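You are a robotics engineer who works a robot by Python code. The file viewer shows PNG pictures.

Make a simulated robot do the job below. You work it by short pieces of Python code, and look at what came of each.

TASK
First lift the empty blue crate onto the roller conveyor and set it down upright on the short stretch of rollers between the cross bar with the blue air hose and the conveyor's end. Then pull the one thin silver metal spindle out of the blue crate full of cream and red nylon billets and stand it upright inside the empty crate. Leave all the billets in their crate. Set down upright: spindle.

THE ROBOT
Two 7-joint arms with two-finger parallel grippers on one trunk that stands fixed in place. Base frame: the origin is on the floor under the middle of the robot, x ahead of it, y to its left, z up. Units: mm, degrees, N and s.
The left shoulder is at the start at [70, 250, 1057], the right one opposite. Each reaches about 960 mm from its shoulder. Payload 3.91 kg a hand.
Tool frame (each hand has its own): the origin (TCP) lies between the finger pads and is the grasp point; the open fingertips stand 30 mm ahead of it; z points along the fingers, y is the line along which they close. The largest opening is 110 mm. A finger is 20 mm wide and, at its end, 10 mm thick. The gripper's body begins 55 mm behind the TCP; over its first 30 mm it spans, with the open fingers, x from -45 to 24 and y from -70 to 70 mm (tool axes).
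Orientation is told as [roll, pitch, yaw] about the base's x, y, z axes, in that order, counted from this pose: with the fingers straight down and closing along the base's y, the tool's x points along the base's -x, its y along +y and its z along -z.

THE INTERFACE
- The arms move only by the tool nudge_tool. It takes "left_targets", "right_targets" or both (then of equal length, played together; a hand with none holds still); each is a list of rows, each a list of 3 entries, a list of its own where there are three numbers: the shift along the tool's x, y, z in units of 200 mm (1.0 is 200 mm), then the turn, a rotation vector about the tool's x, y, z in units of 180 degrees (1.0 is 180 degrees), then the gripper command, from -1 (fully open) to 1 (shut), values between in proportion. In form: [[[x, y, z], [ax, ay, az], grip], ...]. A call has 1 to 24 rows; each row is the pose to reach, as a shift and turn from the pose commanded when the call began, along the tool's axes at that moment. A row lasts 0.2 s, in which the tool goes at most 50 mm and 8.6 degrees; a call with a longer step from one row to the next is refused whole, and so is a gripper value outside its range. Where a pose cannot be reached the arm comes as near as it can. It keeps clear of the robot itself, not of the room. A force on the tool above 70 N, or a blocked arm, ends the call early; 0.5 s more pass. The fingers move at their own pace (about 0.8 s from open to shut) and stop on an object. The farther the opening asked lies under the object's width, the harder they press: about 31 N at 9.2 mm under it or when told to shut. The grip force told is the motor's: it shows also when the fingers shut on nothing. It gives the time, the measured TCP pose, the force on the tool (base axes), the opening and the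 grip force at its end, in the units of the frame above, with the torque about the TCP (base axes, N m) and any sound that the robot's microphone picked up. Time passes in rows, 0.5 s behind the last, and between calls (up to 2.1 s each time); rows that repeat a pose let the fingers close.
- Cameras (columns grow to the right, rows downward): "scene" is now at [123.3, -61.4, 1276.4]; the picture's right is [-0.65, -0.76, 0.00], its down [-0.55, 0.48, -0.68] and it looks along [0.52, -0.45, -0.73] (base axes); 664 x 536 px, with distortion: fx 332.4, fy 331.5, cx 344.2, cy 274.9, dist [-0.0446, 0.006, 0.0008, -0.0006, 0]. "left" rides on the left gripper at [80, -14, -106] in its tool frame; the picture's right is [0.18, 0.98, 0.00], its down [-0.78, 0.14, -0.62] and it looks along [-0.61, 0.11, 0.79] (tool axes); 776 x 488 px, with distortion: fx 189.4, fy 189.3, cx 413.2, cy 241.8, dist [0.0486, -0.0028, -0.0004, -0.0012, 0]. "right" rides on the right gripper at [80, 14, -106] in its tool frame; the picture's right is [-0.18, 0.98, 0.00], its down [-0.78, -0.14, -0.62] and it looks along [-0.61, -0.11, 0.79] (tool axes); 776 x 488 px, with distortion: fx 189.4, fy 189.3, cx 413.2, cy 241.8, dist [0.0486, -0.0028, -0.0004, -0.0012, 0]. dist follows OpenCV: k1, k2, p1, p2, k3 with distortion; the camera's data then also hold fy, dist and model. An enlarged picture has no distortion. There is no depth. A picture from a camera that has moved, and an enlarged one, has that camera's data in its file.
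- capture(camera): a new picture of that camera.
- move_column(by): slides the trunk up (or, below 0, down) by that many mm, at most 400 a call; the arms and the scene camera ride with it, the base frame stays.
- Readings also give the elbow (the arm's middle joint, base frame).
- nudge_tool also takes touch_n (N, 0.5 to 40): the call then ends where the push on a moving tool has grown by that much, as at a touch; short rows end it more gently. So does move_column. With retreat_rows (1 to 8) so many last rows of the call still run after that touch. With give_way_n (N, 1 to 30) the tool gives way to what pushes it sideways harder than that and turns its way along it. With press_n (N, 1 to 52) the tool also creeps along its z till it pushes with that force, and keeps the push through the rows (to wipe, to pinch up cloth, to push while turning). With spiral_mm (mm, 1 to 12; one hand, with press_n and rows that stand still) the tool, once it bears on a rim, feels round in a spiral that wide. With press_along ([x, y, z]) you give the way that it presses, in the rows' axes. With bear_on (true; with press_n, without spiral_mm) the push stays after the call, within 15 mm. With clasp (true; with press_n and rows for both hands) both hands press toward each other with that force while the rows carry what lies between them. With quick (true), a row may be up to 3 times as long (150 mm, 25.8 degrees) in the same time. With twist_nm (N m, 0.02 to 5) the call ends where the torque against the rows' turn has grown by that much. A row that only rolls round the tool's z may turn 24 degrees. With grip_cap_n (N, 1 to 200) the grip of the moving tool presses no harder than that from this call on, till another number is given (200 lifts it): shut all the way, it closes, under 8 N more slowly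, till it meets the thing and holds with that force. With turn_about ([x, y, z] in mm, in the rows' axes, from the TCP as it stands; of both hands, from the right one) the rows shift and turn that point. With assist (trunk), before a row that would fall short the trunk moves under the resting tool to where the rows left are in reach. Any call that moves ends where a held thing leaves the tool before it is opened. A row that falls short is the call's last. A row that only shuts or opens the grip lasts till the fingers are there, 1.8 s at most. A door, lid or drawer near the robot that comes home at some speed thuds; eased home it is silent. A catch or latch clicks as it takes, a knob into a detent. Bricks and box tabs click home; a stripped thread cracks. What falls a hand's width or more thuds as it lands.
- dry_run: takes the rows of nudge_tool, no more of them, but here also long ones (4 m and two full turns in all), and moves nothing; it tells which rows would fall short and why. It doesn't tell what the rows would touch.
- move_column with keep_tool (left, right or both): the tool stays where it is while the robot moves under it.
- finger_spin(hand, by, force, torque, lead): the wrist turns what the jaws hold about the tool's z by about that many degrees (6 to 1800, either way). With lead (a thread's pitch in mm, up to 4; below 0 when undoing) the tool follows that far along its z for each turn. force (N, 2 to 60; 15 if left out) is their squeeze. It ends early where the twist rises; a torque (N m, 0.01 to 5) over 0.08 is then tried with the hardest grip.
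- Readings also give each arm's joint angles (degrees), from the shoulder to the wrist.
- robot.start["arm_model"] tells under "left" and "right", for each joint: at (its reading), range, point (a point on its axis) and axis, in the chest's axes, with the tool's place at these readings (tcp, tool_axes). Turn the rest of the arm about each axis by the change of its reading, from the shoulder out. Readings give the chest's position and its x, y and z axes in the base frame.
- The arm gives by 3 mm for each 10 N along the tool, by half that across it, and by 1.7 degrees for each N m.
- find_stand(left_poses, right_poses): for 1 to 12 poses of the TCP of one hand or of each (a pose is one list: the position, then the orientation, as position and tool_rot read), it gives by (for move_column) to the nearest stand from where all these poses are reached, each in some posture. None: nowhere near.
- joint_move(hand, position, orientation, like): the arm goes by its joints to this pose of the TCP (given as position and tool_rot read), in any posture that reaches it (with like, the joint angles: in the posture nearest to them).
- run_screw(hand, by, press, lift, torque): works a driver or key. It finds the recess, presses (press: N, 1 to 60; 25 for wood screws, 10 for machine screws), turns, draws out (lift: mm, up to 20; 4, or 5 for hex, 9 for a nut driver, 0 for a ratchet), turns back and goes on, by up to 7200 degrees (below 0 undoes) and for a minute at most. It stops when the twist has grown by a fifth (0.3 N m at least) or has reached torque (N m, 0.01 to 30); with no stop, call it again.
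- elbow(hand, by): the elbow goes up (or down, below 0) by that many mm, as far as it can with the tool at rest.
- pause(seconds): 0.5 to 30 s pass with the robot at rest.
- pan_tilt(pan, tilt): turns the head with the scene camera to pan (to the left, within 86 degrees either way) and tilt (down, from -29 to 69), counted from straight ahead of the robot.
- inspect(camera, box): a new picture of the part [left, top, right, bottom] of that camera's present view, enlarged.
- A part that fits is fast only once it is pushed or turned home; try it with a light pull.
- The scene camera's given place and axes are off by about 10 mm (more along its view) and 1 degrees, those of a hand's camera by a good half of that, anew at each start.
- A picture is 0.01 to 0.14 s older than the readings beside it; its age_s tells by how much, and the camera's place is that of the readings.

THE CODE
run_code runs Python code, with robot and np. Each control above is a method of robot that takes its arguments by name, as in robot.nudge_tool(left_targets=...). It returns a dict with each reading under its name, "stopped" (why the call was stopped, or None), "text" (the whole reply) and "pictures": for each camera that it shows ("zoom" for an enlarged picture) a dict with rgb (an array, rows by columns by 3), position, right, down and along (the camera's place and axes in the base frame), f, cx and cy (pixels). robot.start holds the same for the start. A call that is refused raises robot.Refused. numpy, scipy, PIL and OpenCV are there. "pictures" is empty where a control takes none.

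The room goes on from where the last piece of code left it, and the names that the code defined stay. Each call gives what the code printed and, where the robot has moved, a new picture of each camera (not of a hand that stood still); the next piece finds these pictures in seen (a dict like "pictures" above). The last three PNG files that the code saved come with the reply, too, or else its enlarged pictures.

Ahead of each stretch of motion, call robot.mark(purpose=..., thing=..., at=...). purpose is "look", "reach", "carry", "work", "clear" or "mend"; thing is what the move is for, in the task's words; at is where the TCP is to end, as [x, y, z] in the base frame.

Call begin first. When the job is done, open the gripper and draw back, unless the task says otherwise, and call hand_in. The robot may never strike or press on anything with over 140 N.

Request:
begin()

```text
The code runs in /workdir/runs/start0.
clock: 0.0
left_position: [614.3, -26.6, 1080.0]
left_tool_rot: [0.0, 0.0, 0.1]
left_contact_force: [-0.7, 0.0, -0.2]
left_ft_torque: [0.01, 0.03, -0.01]
left_gripper_width: 110.0
left_gripper_force: 0.1
left_joint angles: [97.0, 6.6, -66.3, 73.2, 89.7, -115.3, 68.0]
left_elbow: [463.9, 278.0, 1114.3]
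right_position: [495.9, -515.8, 982.0]
right_tool_rot: [0.0, 0.1, 0.0]
right_contact_force: [0.2, -0.1, -0.1]
right_ft_torque: [-0.05, -0.04, -0.02]
right_gripper_width: 109.9
right_gripper_force: 0.1
right_joint angles: [62.3, 75.3, -38.6, 103.1, 88.4, -115.2, 24.4]
right_elbow: [175.6, -635.5, 1018.0]
trunk travel left (down, up): [-492.0, 448.0]
chest position: [3.8, -2.7, 1056.4]
chest axes: [[1.0, 0.0, -0.0038], [0.0, 1.0, 0.0019], [0.0038, -0.0019, 1.0]]
head pan, tilt: [-40.7, 46.6]
at 0 s; pictures: scene, right, left
```

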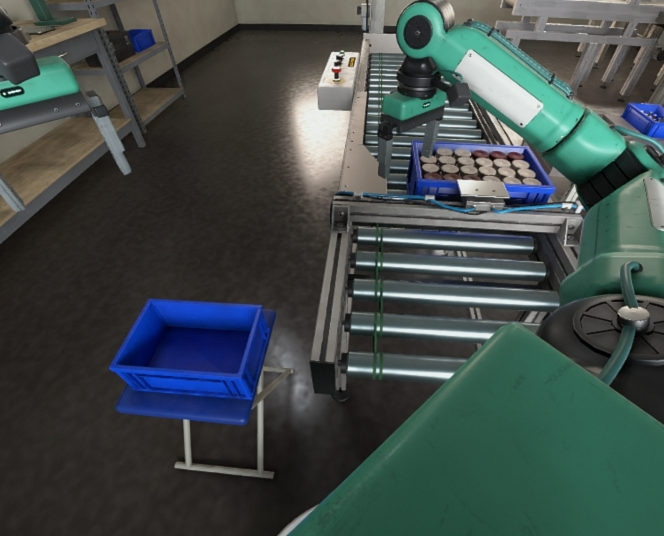

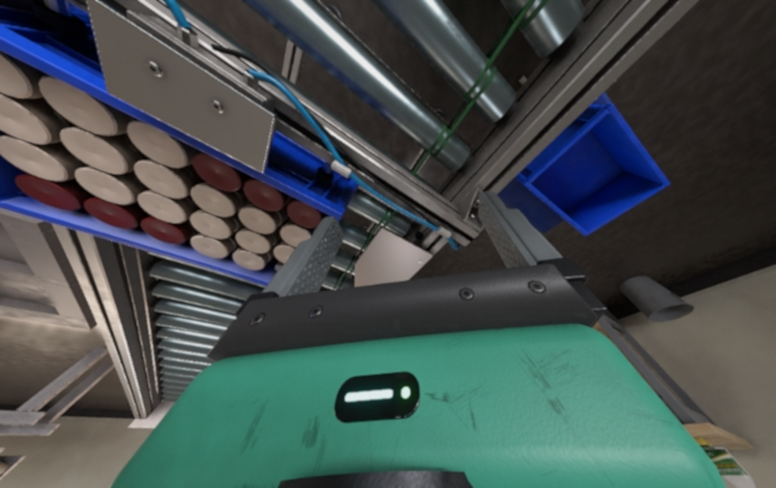

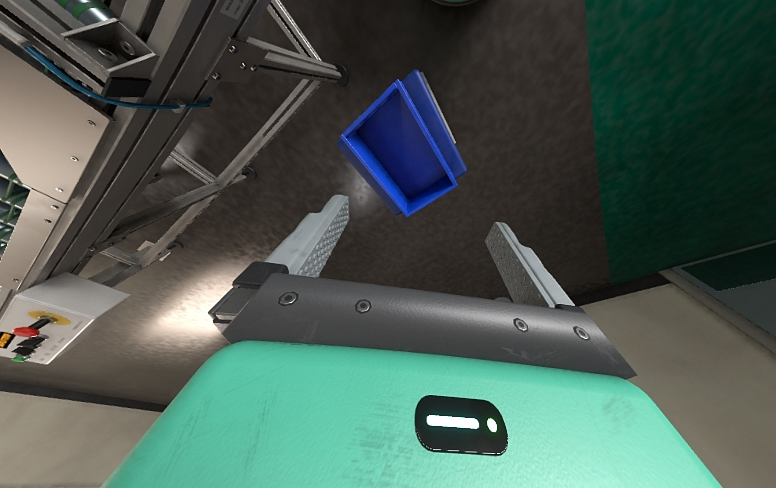

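```python
import json, cv2
from PIL import Image
print(robot.start.keys())
for k,v in robot.start.items():
    if k not in('pictures','text'): print(k,v)
for c,p in robot.start['pictures'].items():
    print(c,{k:v for k,v in p.items() if k!='rgb'})
z1=robot.inspect(camera='scene',box=[390,120,580,230])
z2=robot.inspect(camera='scene',box=[90,280,310,490])
z3=robot.inspect(camera='scene',box=[300,170,600,410])
print({k:v for k,v in z1['pictures']['zoom'].items() if k!='rgb'}, z1['pictures']['zoom']['rgb'].shape)
```

```text
dict_keys(['stopped', 'text', 'clock', 'left_position', 'left_tool_rot', 'left_contact_force', 'left_ft_torque', 'left_gripper_width', 'left_gripper_force', 'left_joint angles', 'left_elbow', 'right_position', 'right_tool_rot', 'right_contact_force', 'right_ft_torque', 'right_gripper_width', 'right_gripper_force', 'right_joint angles', 'right_elbow', 'trunk travel left (down, up)', 'chest position', 'chest axes', 'head pan, tilt', 'pictures', 'arm_model'])
stopped None
clock 0.0
left_position [614.3, -26.6, 1080.0]
left_tool_rot [0.0, 0.0, 0.1]
left_contact_force [-0.7, 0.0, -0.2]
left_ft_torque [0.01, 0.03, -0.01]
left_gripper_width 110.0
left_gripper_force 0.1
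left_joint angles [97.0, 6.6, -66.3, 73.2, 89.7, -115.3, 68.0]
left_elbow [463.9, 278.0, 1114.3]
right_position [495.9, -515.8, 982.0]
right_tool_rot [0.0, 0.1, 0.0]
right_contact_force [0.2, -0.1, -0.1]
right_ft_torque [-0.05, -0.04, -0.02]
right_gripper_width 109.9
right_gripper_force 0.1
right_joint angles [62.3, 75.3, -38.6, 103.1, 88.4, -115.2, 24.4]
right_elbow [175.6, -635.5, 1018.0]
trunk travel left (down, up) [-492.0, 448.0]
chest position [3.8, -2.7, 1056.4]
chest axes [[1.0, 0.0, -0.0038], [0.0, 1.0, 0.0019], [0.0038, -0.0019, 1.0]]
head pan, tilt [-40.7, 46.6]
arm_model {'left': {'at': [97.0, 6.62, -66.34, 73.21, 89.68, -115.28, 68.0], 'range': [[-66.0, 170.0], [-23.0, 147.0], [-147.0, 147.0], [2.0, 144.0], [-164.0, 164.0], [-115.0, 115.0], [-172.0, 172.0]], 'point': [[66.0, 176.4, 0.2], [66.0, 252.0, 0.1], [184.2, 265.9, 15.1], [461.3, 280.1, 58.2], [519.7, 188.4, 109.3], [604.4, -22.1, 217.9], [604.7, -22.3, 162.9]], 'axis': [[0.0, -1.0, 0.0019], [-0.1257, 0.0019, 0.9921], [-0.9855, -0.1155, -0.1246], [0.161, -0.4003, -0.9021], [-0.3367, 0.8369, -0.4315], [-0.9268, -0.3755, -0.005], [-0.0064, 0.0026, 1.0]], 'slides': [False, False, False, False, False, False, False], 'tcp': [605.6, -22.6, 27.9], 'tool_axes': [[-1.0, -0.001, -0.0064], [-0.001, 1.0, -0.0026], [0.0064, -0.0026, -1.0]]}, 'right': {'at': [62.27, 75.25, -38.64, 103.14, 88.44, -115.15, 24.36], 'range': [[-66.0, 170.0], [-23.0, 147.0], [-147.0, 147.0], [2.0, 144.0], [-164.0, 164.0], [-115.0, 115.0], [-172.0, 172.0]], 'point': [[66.0, -172.3, 0.9], [66.0, -247.9, 1.1], [93.1, -364.0, -12.8], [174.2, -631.7, -36.9], [280.0, -605.3, 13.5], [486.7, -510.9, 121.4], [487.0, -511.1, 66.4]], 'axis': [[0.0, -1.0, 0.0019], [-0.4619, -0.0017, -0.8869], [0.2258, -0.9673, -0.1157], [-0.3815, -0.1971, 0.9031],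 [0.8216, 0.3754, 0.429], [0.4131, -0.9107, 0.0059], [0.0064, -0.0036, -1.0]], 'slides': [False, False, False, False, False, False, False], 'tcp': [487.9, -511.6, -68.6], 'tool_axes': [[-1.0, -0.0006, -0.0064], [-0.0006, 1.0, -0.0036], [0.0064, -0.0036, -1.0]]}}
scene {'position': array([ 123.3,  -61.4, 1276.4]), 'right': array([-0.6524, -0.7579,  0.001 ]), 'down': array([-0.5535,  0.4755, -0.6837]), 'along': array([ 0.5177, -0.4466, -0.7297]), 'f': 332.4, 'cx': 344.2, 'cy': 274.9, 'fy': 331.5, 'dist': array([-0.0446,  0.006 ,  0.0008, -0.0006,  0.    ]), 'model': 'radial', 'age_s': 0.031}
right {'position': array([ 414.9, -500.8, 1087.9]), 'right': array([1.783e-01, 9.840e-01, 9.000e-04]), 'down': array([ 0.7765, -0.1413,  0.6141]), 'along': array([ 0.6044, -0.1089, -0.7893]), 'f': 189.4, 'cx': 413.2, 'cy': 241.8, 'fy': 189.3, 'dist': array([ 0.0486, -0.0028, -0.0004, -0.0012,  0.    ]), 'model': 'radial', 'age_s': 0.042}
left {'position': array([ 534. ,  -40.4, 1184.8]), 'right': array([-0.1789,  0.9839,  0.0012]), 'down': array([0.776 , 0.1404, 0.6148]), 'along': array([ 0.6048,  0.1109, -0.7886]), 'f': 189.4, 'cx': 413.2, 'cy': 241.8, 'fy': 189.3, 'dist': array([ 0.0486, -0.0028, -0.0004, -0.0012,  0.    ]), 'model': 'radial', 'age_s': 0.038}
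{'position': array([ 123.3,  -61.4, 1276.4]), 'right': array([-0.6524, -0.7579,  0.001 ]), 'down': array([-0.5535,  0.4755, -0.6837]), 'along': array([ 0.5177, -0.4466, -0.7297]), 'f': 1114.8, 'cx': -154.1, 'cy': 613.2, 'age_s': 0.031} (536, 664, 3)
at 0 s; pictures: 002_zoom.png, 003_zoom.png, 004_zoom.png
```

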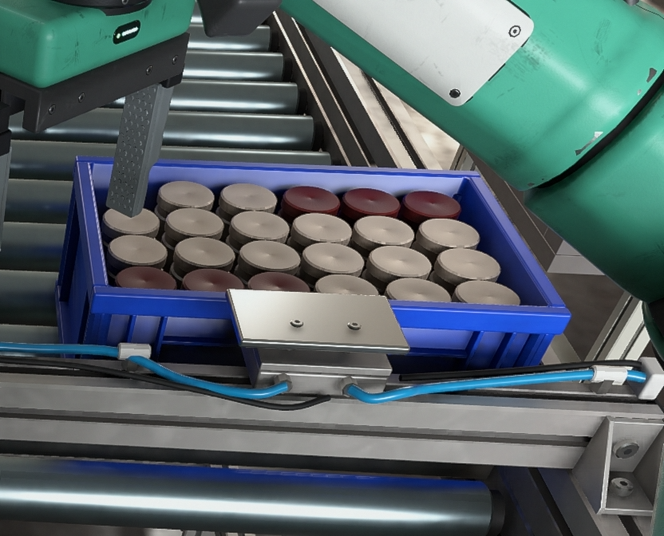

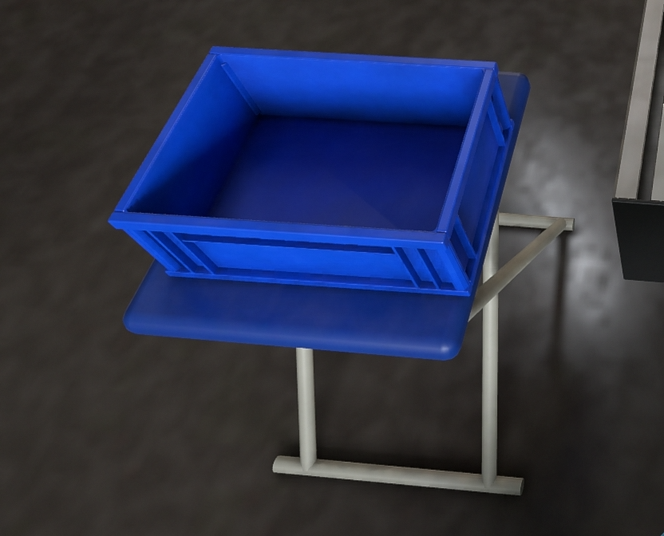

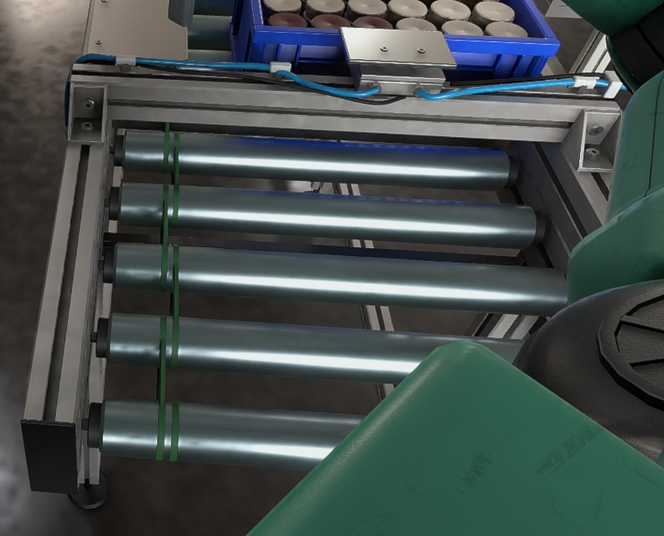

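```python
S0=robot.start['pictures']
za=robot.inspect(camera='right',box=[160,140,380,300])
zb=robot.inspect(camera='left',box=[310,50,500,230])
zc=robot.inspect(camera='right',box=[480,80,690,250])
```

```text
at 0 s; pictures: 005_zoom.png, 006_zoom.png, 007_zoom.png
```

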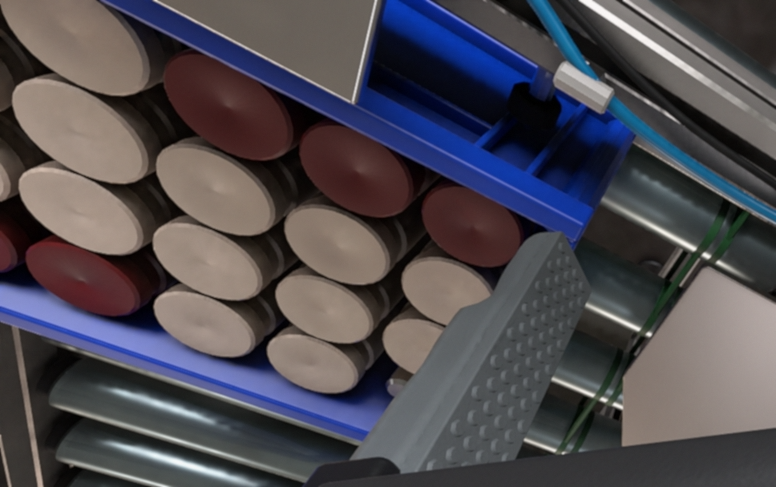

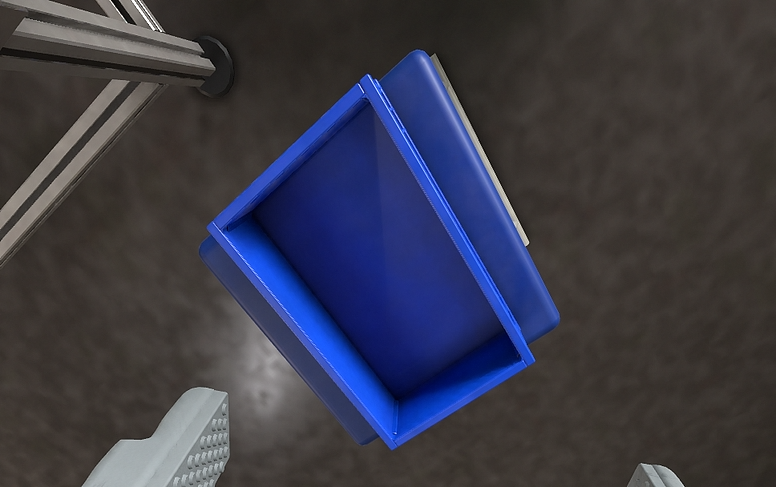

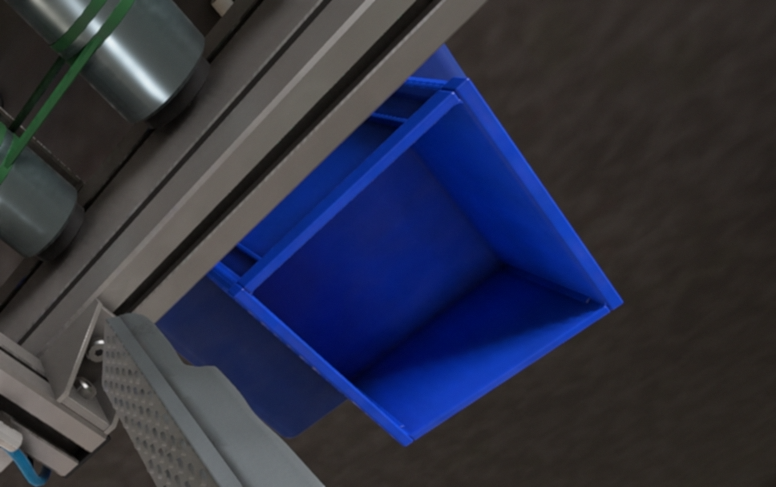

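```python
from scipy.spatial.transform import Rotation as Rot
from scipy.optimize import least_squares
np.set_printoptions(precision=1,suppress=True)
def ray(p,u,v):
    if 'dist' in p:
        K=np.array([[p['f'],0,p['cx']],[0,p['fy'],p['cy']],[0,0,1]])
        x,y=cv2.undistortPointsIter(np.array([[[u,v]]],float),K,np.array(p['dist']),None,None,(3,100,1e-9))[0,0]
    else:
        x=(u-p['cx'])/p['f']; y=(v-p['cy'])/p['f']
    d=p['right']*x+p['down']*y+p['along']
    return np.array(p['position'],float),d/np.linalg.norm(d)
def proj(p,X):
    X=np.atleast_2d(X)-p['position']
    c=np.stack([X@p['right'],X@p['down'],X@p['along']],1)
    if 'dist' in p:
        K=np.array([[p['f'],0,p['cx']],[0,p['fy'],p['cy']],[0,0,1]])
        return cv2.projectPoints(c,np.zeros(3),np.zeros(3),K,np.array(p['dist']))[0][:,0]
    return np.stack([c[:,0]/c[:,2]*p['f']+p['cx'],c[:,1]/c[:,2]*p['f']+p['cy']],1)
def tri(*obs):
    A=np.zeros((3,3));b=np.zeros(3);R=[]
    for p,u,v in obs:
        o,d=ray(p,u,v);M=np.eye(3)-np.outer(d,d);A+=M;b+=M@o;R.append((o,M))
    X=np.linalg.solve(A,b)
    return X,np.array([np.linalg.norm(M@(X-o)) for o,M in R])
def atz(p,u,v,z):
    o,d=ray(p,u,v);return o+d*(z-o[2])/d[2]
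Z=lambda r:r['pictures']['zoom']
sB,sC,sR,rB,lC,rC=map(Z,(z1,z2,z3,za,zb,zc))
# crate rim outer corners
cs={'far-left':((211,47),(393,449),(408,445)),'far-right':((497,63),(208,227),(234,295)),'near-right':((447,243),(368,75),(467,78)),'near-left':((109,220),(535,361),(623,303))}
C={}
for k,(a,b,c) in cs.items():
    X,e=tri((sC,*a),(lC,*b),(rC,*c));C[k]=X;print(k,X,e, tri((lC,*b),(rC,*c)))
ks=list(C)
for i in range(4):
    d=C[ks[(i+1)%4]]-C[ks[i]];print(np.linalg.norm(d),np.degrees(np.arctan2(d[1],d[0])))
```

```text
far-left [886.9 -12.2 580.2] [14.3 14.3  6.8] (array([900.1,   3.9, 556.4]), array([0.2, 0.2]))
far-right [ 668.2 -236.8  577.5] [14.6 14.2  3.6] (array([ 672.8, -228. ,  558.2]), array([0.8, 0.8]))
near-right [521.9 -94.1 579.4] [14.6 15.2  2.5] (array([522.7, -80.3, 560.3]), array([1., 1.]))
near-left [741.6 129.  581.1] [13.4 15.8  6.4] (array([751.6, 153.5, 553.7]), array([1.3, 1.3]))
313.47910691399477 -134.23952806973784
204.33036984371927 135.7319900835503
313.12832123870527 45.44320534957972
202.5891887102801 -44.16981293731212
at 0 s; pictures: none, as the robot has not moved
```

```python
s1=Z(robot.inspect(camera='scene',box=[325,120,465,235]))
s2=Z(robot.inspect(camera='scene',box=[0,80,150,220]))
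s3=Z(robot.inspect(camera='scene',box=[170,320,290,420]))
```

```text
at 0 s; pictures: 008_zoom.png, 009_zoom.png, 010_zoom.png
```

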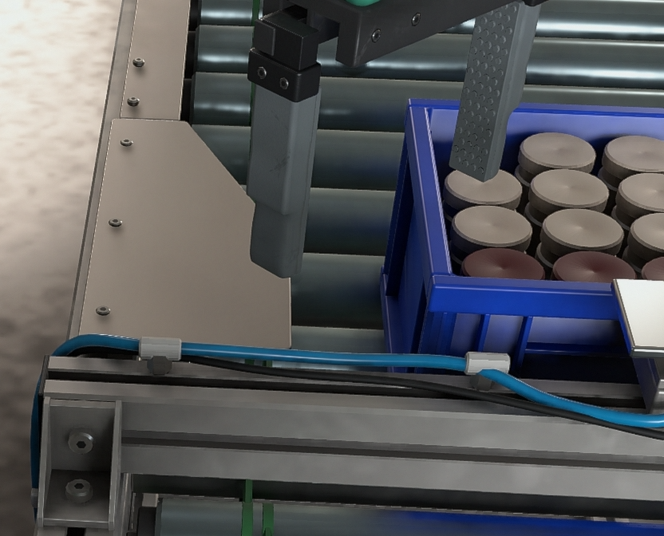

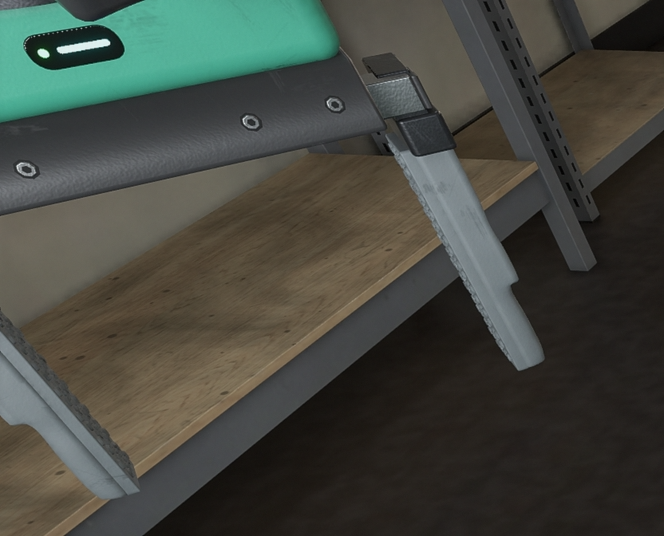

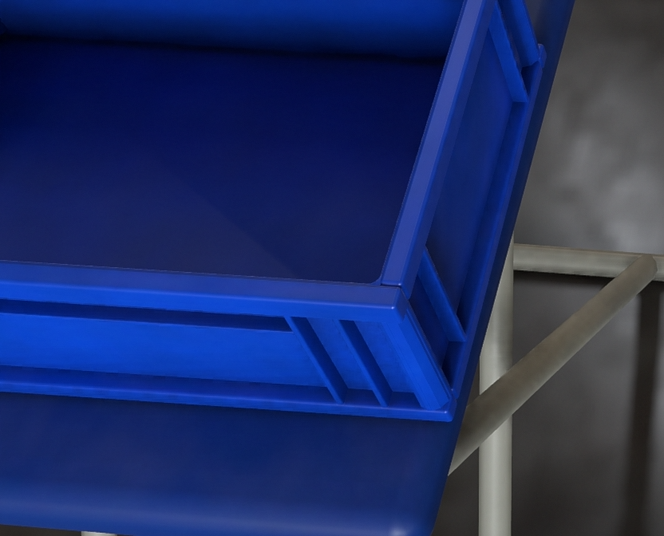

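```python
r1=Z(robot.inspect(camera='right',box=[300,140,530,290]))
l1=Z(robot.inspect(camera='left',box=[0,20,290,240]))
r2=Z(robot.inspect(camera='right',box=[0,0,330,260]))
```

```text
at 0 s; pictures: 011_zoom.png, 012_zoom.png, 013_zoom.png
```

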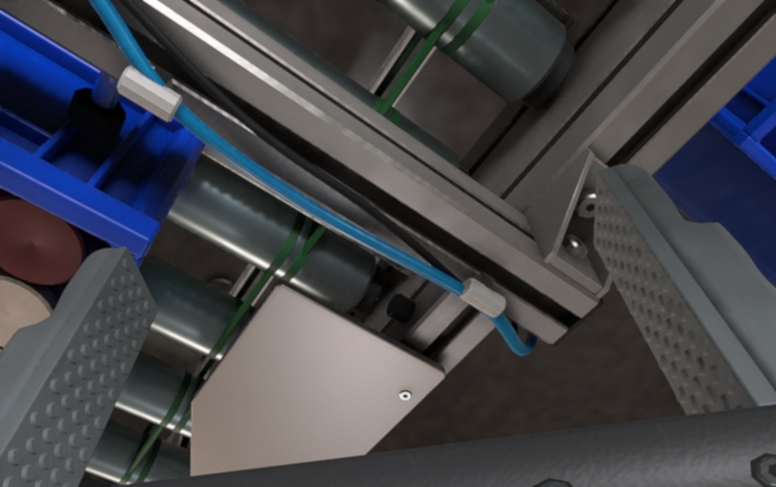

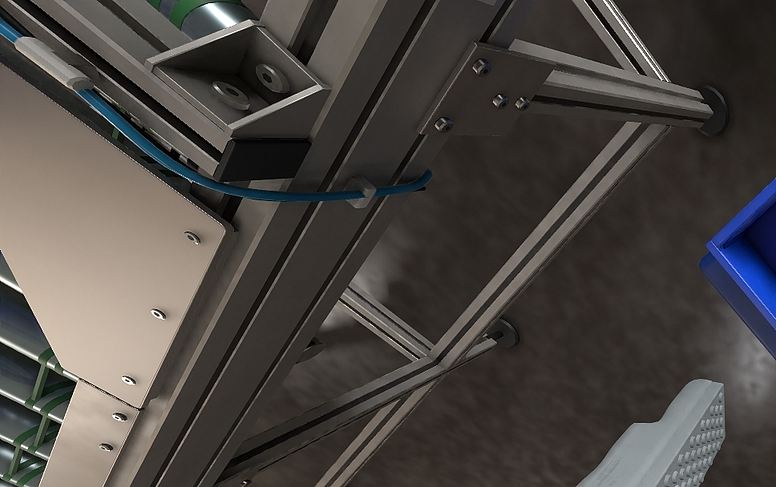

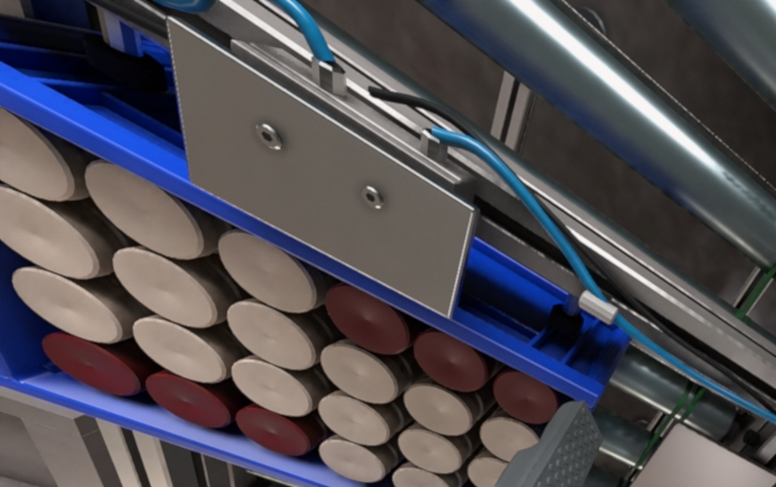

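```python
R0=np.diag([-1.,1,-1])
def Rtool(rpy): return Rot.from_euler('xyz',rpy,degrees=True).as_matrix()@R0
def rpy_of(R): return Rot.from_matrix(R@R0.T).as_euler('xyz',degrees=True)
st=robot.start
def tipbox(h,s,st=st):
    R=Rtool(st[h+'_tool_rot']);P=np.array(st[h+'_position']);w=st[h+'_gripper_width']/2
    return np.array([P+R@np.array([x,s*y,30]) for x,y in((-10,w),(10,w),(10,w+10),(-10,w+10))])
def draw(p,polys,name,closed=True,scale=1):
    im=cv2.resize(p['rgb'].copy(),None,fx=scale,fy=scale,interpolation=cv2.INTER_CUBIC)
    for X in polys:
        uv=(proj(p,X)+.5)*scale-.5
        if len(uv)==1: cv2.circle(im,tuple(int(round(a)) for a in uv[0]),3,(255,0,0),1)
        else: cv2.polylines(im,[np.round(uv*16).astype(np.int32)],closed,(255,255,0),1,cv2.LINE_AA,4)
    Image.fromarray(im).save(name)
draw(s1,[tipbox('right',1),tipbox('right',-1)],'a.png')
draw(s2,[tipbox('left',1),tipbox('left',-1)],'b.png')
draw(r1,[tipbox('right',1),tipbox('right',-1)],'c.png')
```

```text
at 0 s; pictures: a.png, b.png, c.png
```

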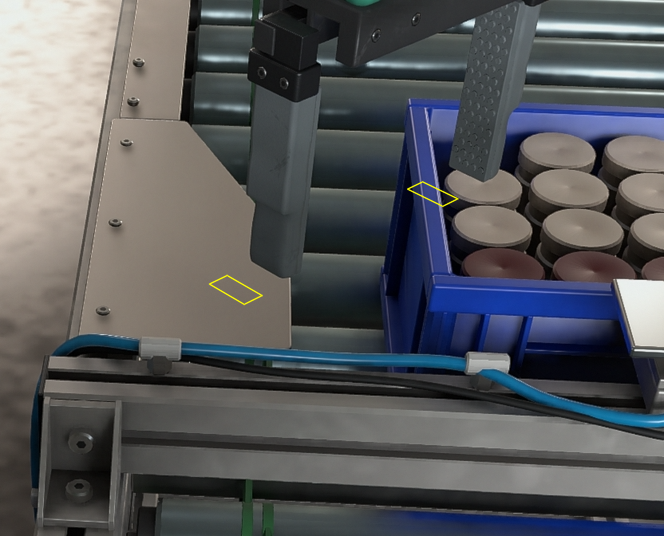

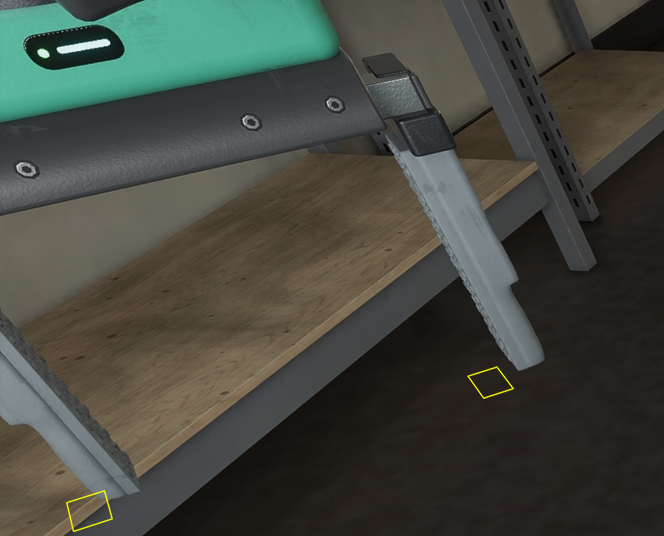

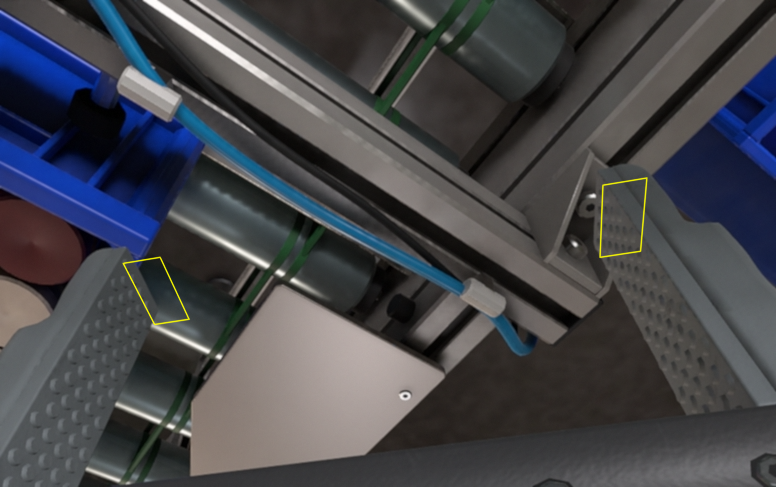

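```python
l2=Z(robot.inspect(camera='left',box=[310,160,530,290]))
draw(l2,[tipbox('left',1),tipbox('left',-1)],'a.png',scale=1.5)
s4=Z(robot.inspect(camera='scene',box=[300,320,410,410]))
draw(s4,[],'b.png')
draw(S0['scene'],[],'c.png',scale=2)
```

```text
at 0 s; pictures: a.png, b.png, c.png
```

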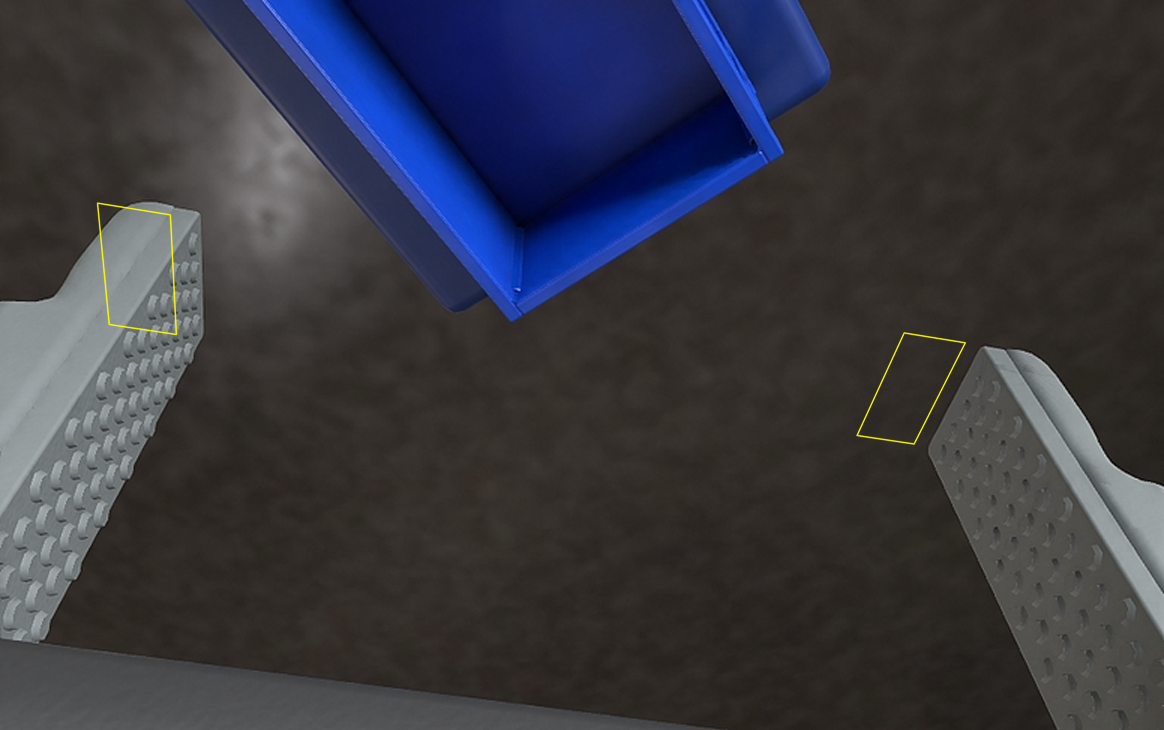

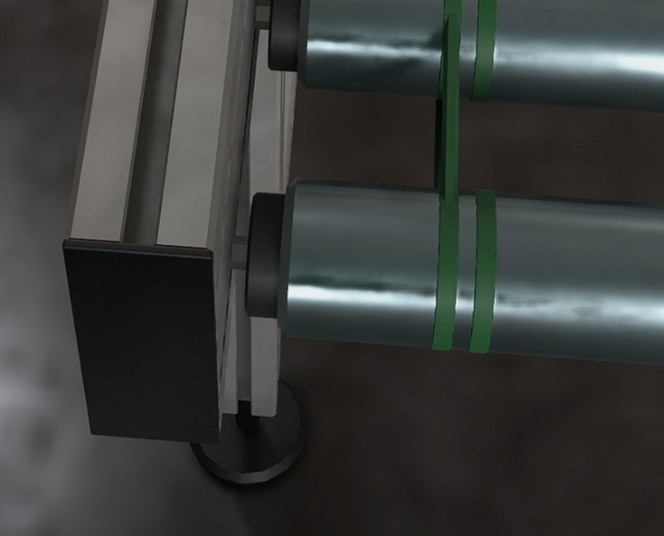

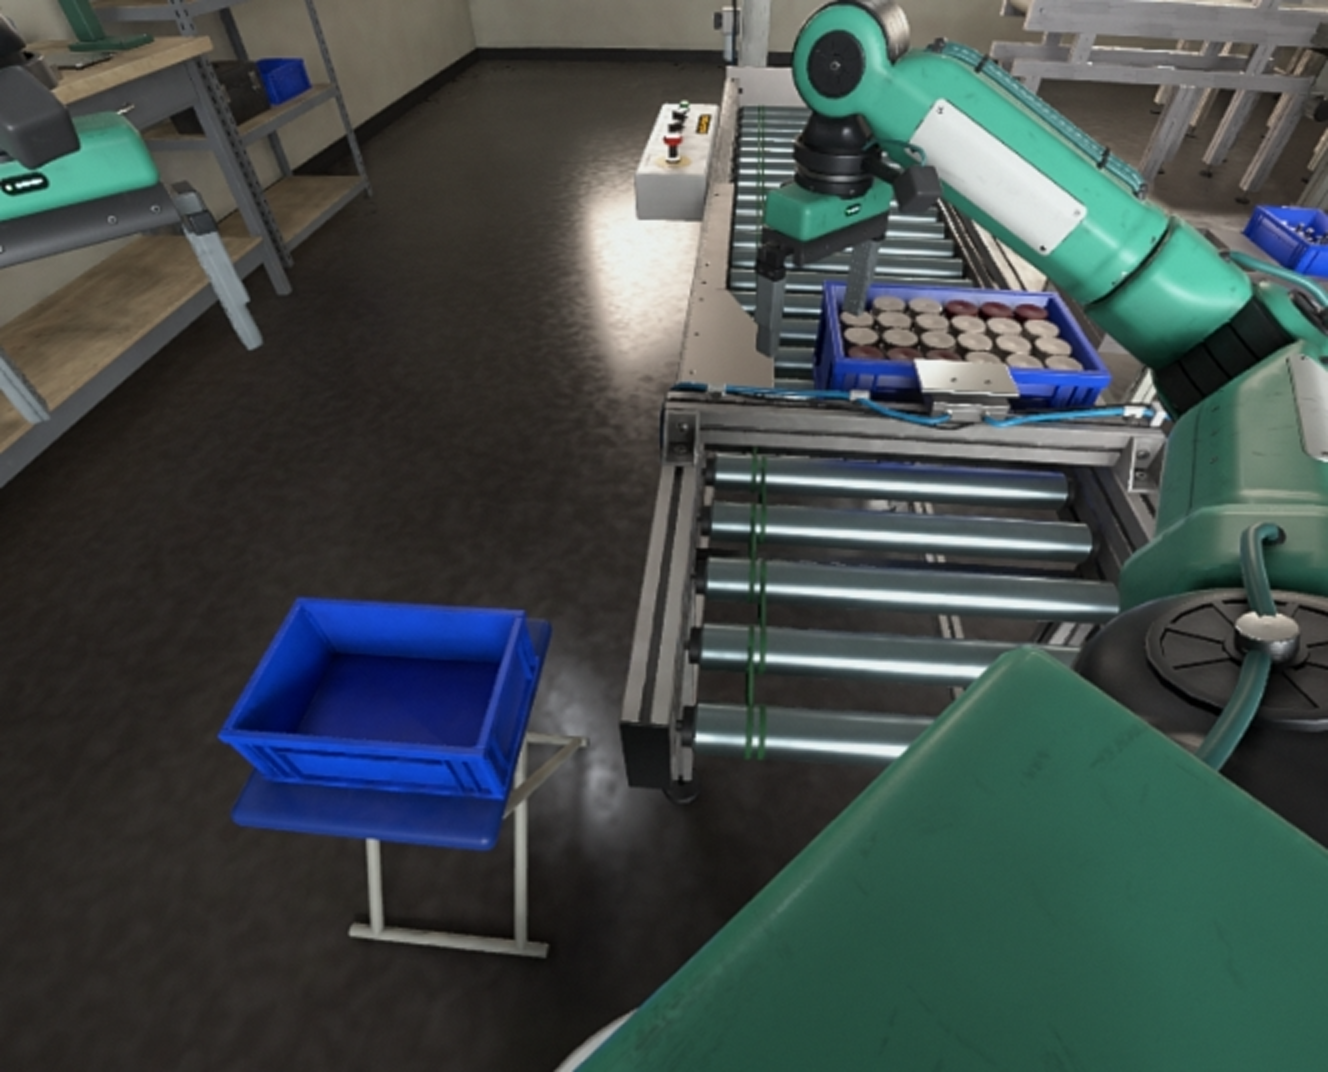

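```python
CAM={'scene':np.zeros(6),'left':np.zeros(6),'right':np.zeros(6)}
def fix(p,cam,par=None):
    e=(CAM if par is None else par)[cam]
    A=np.stack([p['right'],p['down'],p['along']],1)
    U,_,Vt=np.linalg.svd(A);A=U@Vt
    B=A@Rot.from_rotvec(np.radians(e[3:])).as_matrix()
    q=dict(p);q['position']=np.array(p['position'])+A@e[:3];q['right'],q['down'],q['along']=B.T
    return q
OBS=[]  # (name,cam,pic,u,v,sigma px)
def ob(n,cam,p,u,v,s=1.5): OBS.append((n,cam,p,u,v,s))
for k,(a,b,c) in cs.items():
    ob('C'+k,'scene',sC,*a);ob('C'+k,'left',lC,*b);ob('C'+k,'right',rC,*c)
for n,a,b in (('sA',(103,311),(192,237)),('sB',(115,222),(158,314)),('sC',(127,143),(128,380)),('sD',(134,101),(119,417)),('sE',(139,62),(105,447)),('bU',(80,443),(230,93)),('bL',(78,488),(271,77))):
    ob(n,'scene',s1,*a,2);ob(n,'left',l1,*b)
ob('sA','right',r1,405,395);ob('bL','right',r1,590,207,3)
ob('pc','scene',s1,290,347,2);ob('pc','right',r1,280,285,2)
for n,a,b in (('p1',(297,323),(372,196)),('p2',(354,325),(269,135)),('pFL',(227,290),(450,317)),('pFR',(386,296),(190,180)),('pNR',(409,347),(167,15)),('pNL',(241,342),(473,209)),
   ('B43',(248,196),(355,458)),('B44',(311,199),(273,429)),('B45',(371,202),(190,400)),('B46',(431,205),(92,364)),
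   ('B32',(194,223),(432,450)),('B33',(259,226),(355,418)),('B34',(321,228),(273,386)),('B35',(384,231),(183,350)),('B36',(448,234),(73,304)),
   ('B22',(204,253),(438,407)),('B23',(269,256),(360,372)),('B24',(333,259),(273,335)),('B25',(399,262),(168,287))):
    ob(n,'scene',sB,*a,2);ob(n,'right',r2,*b,2)
ob('foot','scene',s4,248,428,4);ob('foot','left',lC,210,66,4)
KN=[] # known points: (X,cam,pic,u,v,sigma)
def tp(h,x,st=st): return np.array(st[h+'_position'])+Rtool(st[h+'_tool_rot'])@np.array(x,float)
w=55.5
for X,uv in (((10,-w,30),(201,213)),((-10,-w,30),(204,335)),((10,w,30),(983,347)),((-10,w,30),(929,452))): KN.append((tp('left',X),'left',l2,uv[0]/1.5,uv[1]/1.5,3))
for X,uv in (((10,-w,30),(126,249)),((-10,-w,30),(156,311)),((10,w,30),(597,170)),((-10,w,30),(595,243))): KN.append((tp('right',X),'right',r1,*uv,3))
for X,uv in (((-10,-w,30),(450,167)),((10,-w,30),(484,181)),((10,w,30),(302,271))): KN.append((tp('right',X),'scene',s1,*uv,3))
for X,uv in (((10,-w,30),(519,371)),((10,w,30),(139,491)),((-10,w,30),(131,462))): KN.append((tp('left',X),'scene',s2,*uv,3))
GS=[('right',0,'right',S0['right'],259,319),('right',1,'right',S0['right'],318,312),('right',2,'right',S0['right'],466,294),('right',3,'right',S0['right'],537,287),
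('left',0,'left',S0['left'],288,298),('left',1,'left',S0['left'],363,306),('left',2,'left',S0['left'],521,325),('left',3,'left',S0['left'],582,332),
('left',0,'scene',s2,335,104),('left',1,'scene',s2,251,121),('left',2,'scene',s2,26,169),('right',3,'scene',s1,376,35),('right',2,'scene',s1,416,18)]
LEVEL=[[('C'+k) for k in cs],['sA','sB','sC'],['pFL','pFR','pNR','pNL'],[n for n in set(o[0] for o in OBS) if n[0]=='B']]
EXTRA=[lambda P:[(P['foot'][2]-8)/6]]
def solve(verbose=True):
    global PT
    names=sorted(set(o[0] for o in OBS))
    X0=[tri(*[(fix(p,c),u,v) for n2,c,p,u,v,s in OBS if n2==n])[0] for n in names]
    x0=np.concatenate([CAM['scene'],CAM['left'],CAM['right'],[24,-47,50,28],np.ravel(X0)])
    def res(x,lab=None):
        par={'scene':x[:6],'left':x[6:12],'right':x[12:18]};g=x[18:22];P=dict(zip(names,x[22:].reshape(-1,3)))
        cache={}
        def F(p,c):
            if id(p) not in cache: cache[id(p)]=fix(p,c,par)
            return cache[id(p)]
        r=[]
        def add(l,v):
            r.append(np.atleast_1d(v))
            if lab is not None: lab.append((l,np.atleast_1d(v)))
        for n,c,p,u,v,s in OBS: add((n,c),(proj(F(p,c),P[n])[0]-(u,v))/s)
        for X,c,p,u,v,s in KN: add(('known',c),(proj(F(p,c),X)[0]-(u,v))/s)
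        for h,i,c,p,u,v in GS: add(('gs',c),(proj(F(p,c),tp(h,(g[0],[-g[2],-g[3],g[3],g[2]][i],g[1])))[0]-(u,v))/(3 if c=='scene' else 1.5))
        for L in LEVEL:
            z=np.array([P[n][2] for n in L]);add(('lev',L[0]),(z-z.mean())/0.7)
        for f in EXTRA: add('extra',f(P))
        add('ps',par['scene']/[8,8,12,1,1,1]);add('pl',par['left']/[5,5,7,.6,.6,.6]);add('pr',par['right']/[5,5,7,.6,.6,.6])
        return np.concatenate(r)
    s=least_squares(res,x0,loss='soft_l1',f_scale=2)
    x=s.x;CAM.update(scene=x[:6],left=x[6:12],right=x[12:18]);PT=dict(zip(names,x[22:].reshape(-1,3)))
    sd=np.sqrt(np.diag(np.linalg.inv(s.jac.T@s.jac)))
    with np.printoptions(precision=2):
        print('cost',s.cost,len(s.fun),len(x));print(CAM,x[18:22]);print(sd[:18])
        lab=[];res(x,lab)
        for l,v in lab:
            if np.abs(v).max()>1.8: print('res',l,v)
    if verbose:
        for i,n in enumerate(names): print(n,PT[n],sd[22+3*i:25+3*i])
solve()
for i in range(4):
    d=PT['C'+ks[(i+1)%4]]-PT['C'+ks[i]];print(np.linalg.norm(d),np.degrees(np.arctan2(d[1],d[0])))
```

```text
cost 18.83351746793999 237 118
{'scene': array([-15.2 ,   3.07,   4.78,  -0.5 ,   0.03,  -0.27]), 'left': array([-6.59, -1.14,  9.28,  0.39, -0.38, -0.55]), 'right': array([ 2.79,  0.95,  7.47, -0.3 ,  0.64, -0.05])} [ 22.51 -63.34  46.04  25.15]
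[1.86 2.3  0.92 0.23 0.16 0.15 0.36 0.67 0.57 0.25 0.13 0.11 0.36 0.71
 0.57 0.26 0.14 0.14]
res ps [-1.9   0.38  0.4  -0.5   0.03 -0.27]
B22 [ 520.2 -722.   859.6] [1.9 2.9 2.1]
B23 [ 487.9 -753.8  859.6] [1.7 3.1 2.1]
B24 [ 457.2 -785.7  859.5] [1.5 3.3 2.1]
B25 [ 424.2 -817.5  859.5] [1.4 3.5 2.1]
B32 [ 552.3 -750.9  859.6] [2.2 3.2 2.1]
B33 [ 518.  -784.2  859.6] [2.  3.4 2.1]
B34 [ 486.8 -816.8  859.6] [1.8 3.6 2.1]
B35 [ 455.8 -848.2  859.5] [1.6 3.9 2.1]
B36 [ 422.6 -879.9  859.5] [1.5 4.1 2.1]
B43 [ 549.8 -813.5  859.6] [2.4 3.8 2.1]
B44 [ 516.2 -848.3  859.6] [2.1 4.  2.1]
B45 [ 485.7 -880.4  859.5] [1.9 4.2 2.1]
B46 [ 453.7 -912.3  859.6] [1.7 4.5 2.1]
Cfar-left [884.2  -9.8 581.2] [3.4 1.5 2.2]
Cfar-right [ 669.3 -232.6  580.8] [2.3 1.2 2.2]
Cnear-left [740.7 129.2 581.1] [2.8 1.4 2.2]
Cnear-right [525.  -92.3 580.9] [2.1 1.1 2.1]
bL [ 575.8 -419.9  809. ] [1.3 1.1 1.3]
bU [ 585.7 -429.4  826.6] [1.5 1.8 1.8]
foot [ 547.4 -394.7    7.8] [5.2 3.3 5.7]
p1 [ 408.2 -656.2  884.4] [0.9 2.3 2.3]
p2 [ 383.5 -680.3  885.2] [0.9 2.3 2.1]
pFL [ 461.2 -657.5  882.6] [1.2 1.8 1.6]
pFR [ 390.  -729.   882.7] [1.  2.1 1.5]
pNL [ 419.9 -617.   882.5] [0.9 1.4 1.5]
pNR [ 349.5 -687.8  882.8] [0.9 1.7 1.5]
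pc [ 591.5 -580.1  812.5] [2.  1.7 2.4]
sA [ 682.7 -527.5  811.8] [1.5 1.2 1.5]
sB [ 750.3 -595.   811.8] [2.3 2.4 1.8]
sC [ 820.3 -665.5  811.7] [2.9 3.  1.8]
sD [ 871.6 -717.5  804.5] [4.2 5.  3.3]
sE [ 913.3 -759.   804.9] [4.7 5.6 3.5]
309.56036748027054 -133.9619245102015
201.30268696021014 135.79918922227606
309.13003869829413 45.7629960940381
199.81720111656898 -44.078195351873916
at 0 s; pictures: none, as the robot has not moved
```

```python
ang=np.radians(-45.1);ea=np.array([np.cos(ang),np.sin(ang),0]);eb=np.array([-np.sin(ang),np.cos(ang),0]);ez=np.array([0,0,1.])
MAB=np.stack([ea,eb,ez])
ab=lambda X:np.asarray(X)@MAB.T
xyz=lambda *A:np.asarray(A if len(A)==3 else A[0],float)@MAB
for n in PT: print(n,ab(PT[n]))
FS=lambda p:fix(p,'scene');FL=lambda p:fix(p,'left');FR=lambda p:fix(p,'right')
def atplane(p,u,v,n,c):
    o,d=ray(p,u,v);return o+d*(c-o@n)/(d@n)
print('crate floor far-left',tri((FS(sC),258,115),(FL(lC),398,401),(FR(rC),350,378)))
print('crate bottom near-right',ab(atplane(FS(sC),471,296,ea,ab(PT['Cnear-right'])[0])))
print('floor near-left',tri((FL(lC),504,329),(FR(rC),503,263)))
r3=Z(robot.inspect(camera='right',box=[400,0,720,200]))
r4=Z(robot.inspect(camera='right',box=[150,0,470,200]))
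l3=Z(robot.inspect(camera='left',box=[0,0,280,150]))
```

```text
B22 [ 878.6 -141.2  859.6]
B23 [ 878.3 -186.5  859.6]
B24 [ 879.3 -230.7  859.5]
B25 [ 878.5 -276.5  859.5]
B32 [ 921.7 -138.8  859.6]
B33 [ 921.1 -186.7  859.6]
B34 [ 922.2 -231.8  859.6]
B35 [ 922.5 -275.9  859.5]
B36 [ 921.6 -321.8  859.5]
B43 [ 964.3 -184.8  859.6]
B44 [ 965.3 -233.1  859.6]
B45 [ 966.5 -277.4  859.5]
B46 [ 966.5 -322.6  859.6]
Cfar-left [631.1 619.4 581.2]
Cfar-right [637.2 309.9 580.8]
Cnear-left [431.3 615.9 581.1]
Cnear-right [435.9 306.8 580.9]
bL [703.9 111.5 809. ]
bU [717.6 111.7 826.6]
foot [666.  109.2   7.8]
p1 [ 752.9 -174.1  884.4]
p2 [ 752.6 -208.6  885.2]
pFL [ 791.3 -137.4  882.6]
pFR [ 791.6 -238.3  882.7]
pNL [ 733.4 -138.   882.5]
pNR [ 733.9 -237.9  882.8]
pc [828.4   9.5 812.5]
sA [855.6 111.2 811.8]
sB [951.  111.5 811.8]
sC [1050.5  111.3  811.7]
sD [1123.4  111.   804.5]
sE [1182.3  111.2  804.9]
crate floor far-left (array([866.4, -10. , 469.9]), array([2.4, 2.1, 4.3]))
crate bottom near-right [435.9 307.1 461.5]
floor near-left (array([740.4, 109.8, 470.1]), array([2.8, 2.8]))
at 0 s; pictures: 016_zoom.png, 017_zoom.png, 018_zoom.png
```

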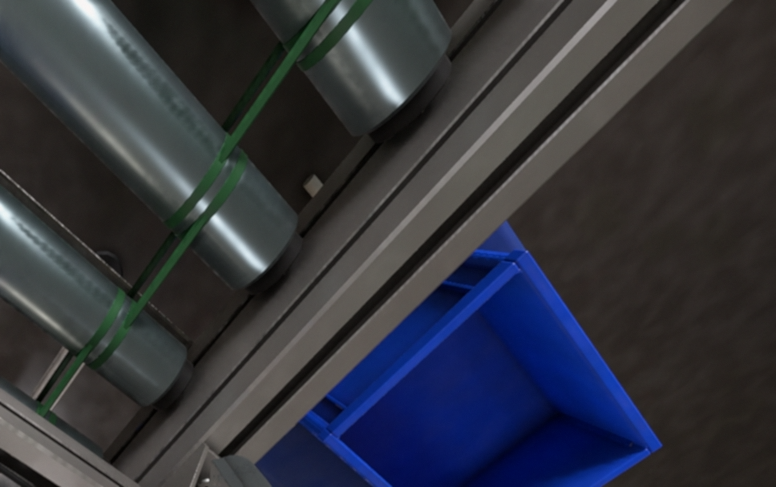

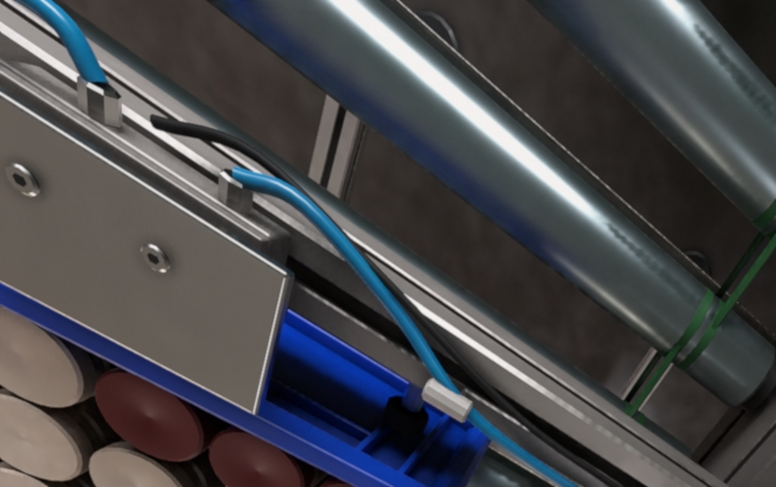

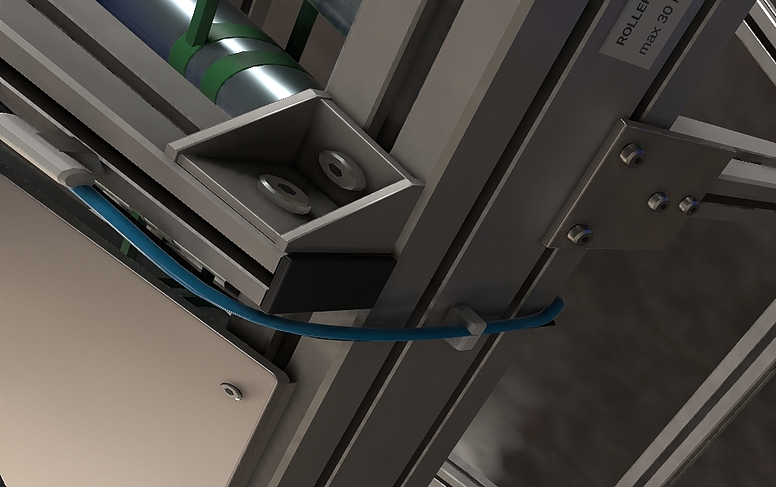

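```python
T=[]
for i,(t,b) in enumerate(((131,168),(182,225),(242,287),(314,364),(401,458))):
    T+= [(i,FS(sR),140,t),(i,FS(sR),140,b)]
T+=[(4,FS(s4),400,186),(4,FS(s4),400,345),(3,FS(s4),400,94)]
for i,(p1,p2) in enumerate((((170,330),(125,393)),((280,195),(215,270)),((440,15),(330,107)))):
    T+=[(i,FR(r3),*p1),(i,FR(r3),*p2)]
def rr(x):
    a0,pitch,z,r=x;out=[]
    for i,p,u,v in T:
        o,d=ray(p,u,v);o=ab(o)[[0,2]];d=ab(d)[[0,2]];d/=np.linalg.norm(d)
        q=np.array([a0-i*pitch,z])-o
        out.append(abs(q[0]*d[1]-q[1]*d[0])-r)
    return out
s=least_squares(rr,[680,90,740,25]);print(s.x,s.fun)
a0,pitch,zr,rad=s.x
print('roller ends',ab(atz(FS(sR),123,148,zr)),ab(atz(FS(sR),508,170,zr)),ab(atz(FS(sR),535,228,zr)),ab(atz(FS(sR),103,428,zr)))
for z in (800,805): print('rail end',ab(atz(FS(s4),64,241,z)),ab(atz(FS(s4),211,248,z)))
print('bracket',tri((FS(s1),36,523),(FL(l3),422,185)),ab(tri((FS(s1),36,523),(FL(l3),422,185))[0]))
print('bar top',ab(tri((FS(s1),47,357),(FL(l3),264,308),(FR(r1),556,343))[0]))
print('right bracket',ab(atz(FS(sR),594,153,809)))
# billet crate rim
print('bc near-left',ab(tri((FS(s1),434,277),(FR(rB),575,245))[0]))
for z in (875,880,885): print([ab(atz(FS(sB),u,v,z)) for u,v in((76,156),(481,171),(570,309),(94,289))])
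print('spindle',ab(atz(FR(rB),396,386,860)))
```

```text
[678.2  74.8 800.   19.3] [ 2.  -3.8  2.3 -0.9  2.  -1.9  0.6 -0.1 -1.6  2.5 -0.8  2.6  1.5  5.6
 -6.5 -1.1 -1.2 -6.3  5.1]
roller ends [683.7  73.4 800. ] [ 682.7 -305.1  800. ] [ 604.4 -305.2  800. ] [375.3  71.2 800. ]
rail end [376.5 130.8 800. ] [377.7  91.8 800. ]
rail end [373.9 130.  805. ] [375.   91.4 805. ]
bracket (array([ 575.4, -392.8,  802.4]), array([0., 0.])) [684.5 130.3 802.4]
bar top [759.6 131.8 845. ]
right bracket [ 704.9 -390.8  809. ]
bc near-left [815.3 -56.1 865.9]
[array([990. , -53.4, 875. ]), array([ 992.4, -360.9,  875. ]), array([ 800.1, -359.8,  875. ]), array([797.5, -53.7, 875. ])]
[array([979.1, -51.9, 880. ]), array([ 981.5, -355.5,  880. ]), array([ 791.6, -354.6,  880. ]), array([789.1, -52.3, 880. ])]
[array([968.3, -50.5, 885. ]), array([ 970.6, -350.2,  885. ]), array([ 783.2, -349.3,  885. ]), array([780.6, -50.9, 885. ])]
spindle [959.6 -99.8 860. ]
at 0 s; pictures: none, as the robot has not moved
```

```python
T=T[:13]+[(i+1,p,u,v) for i,p,u,v in T[13:]]
s=least_squares(rr,[760,90,720,25]);print(s.x,s.fun)
a0,pitch,zr,rad=s.x
print([a0-i*pitch for i in range(5)],zr+rad)
print('roller ends',ab(atz(FS(sR),123,148,zr)),ab(atz(FS(sR),508,170,zr)),ab(atz(FS(sR),535,228,zr)),ab(atz(FS(sR),103,428,zr)))
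print('belts',ab(atz(FS(sR),175,425,zr+rad)),ab(atz(FS(sR),161,425,zr+rad)))
for z in (866,869): print([ab(atz(FS(sB),u,v,z)) for u,v in((76,156),(481,171),(570,309),(94,289))])
print('shoulders',ab([70,250,1057]),ab([70,-250,1057]),'R elbow',ab(st['right_elbow']),'R tcp',ab(st['right_position']),'L',ab(st['left_position']))
```

```text
[767.2  87.9 727.3  22.8] [-1.  -2.   0.2  0.4  0.8 -1.8  0.3 -0.9 -1.   0.8 -0.   0.8  1.   2.3
 -0.7  0.  -0.1 -1.   1.9]
[np.float64(767.1519515029653), np.float64(679.233783724396), np.float64(591.3156159458267), np.float64(503.3974481672574), np.float64(415.47928038868804)] 750.1005577022464
roller ends [769.1  75.5 727.3] [ 768.  -361.3  727.3] [ 677.5 -361.5  727.3] [413.1  73.1 727.3]
belts [408.5  15.5 750.1] [407.6  26.6 750.1]
[array([1009.5,  -55.9,  866. ]), array([1012. , -370.4,  866. ]), array([ 815.3, -369.4,  866. ]), array([812.7, -56.3, 866. ])]
[array([1003. ,  -55.1,  869. ]), array([1005.4, -367.2,  869. ]), array([ 810.2, -366.2,  869. ]), array([807.6, -55.4, 869. ])]
shoulders [-127.7  226.1 1057. ] [ 226.5 -126.9 1057. ] R elbow [ 574.1 -324.2 1018. ] R tcp [715.4 -12.8 982. ] L [ 452.5  416.4 1080. ]
at 0 s; pictures: none, as the robot has not moved
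```

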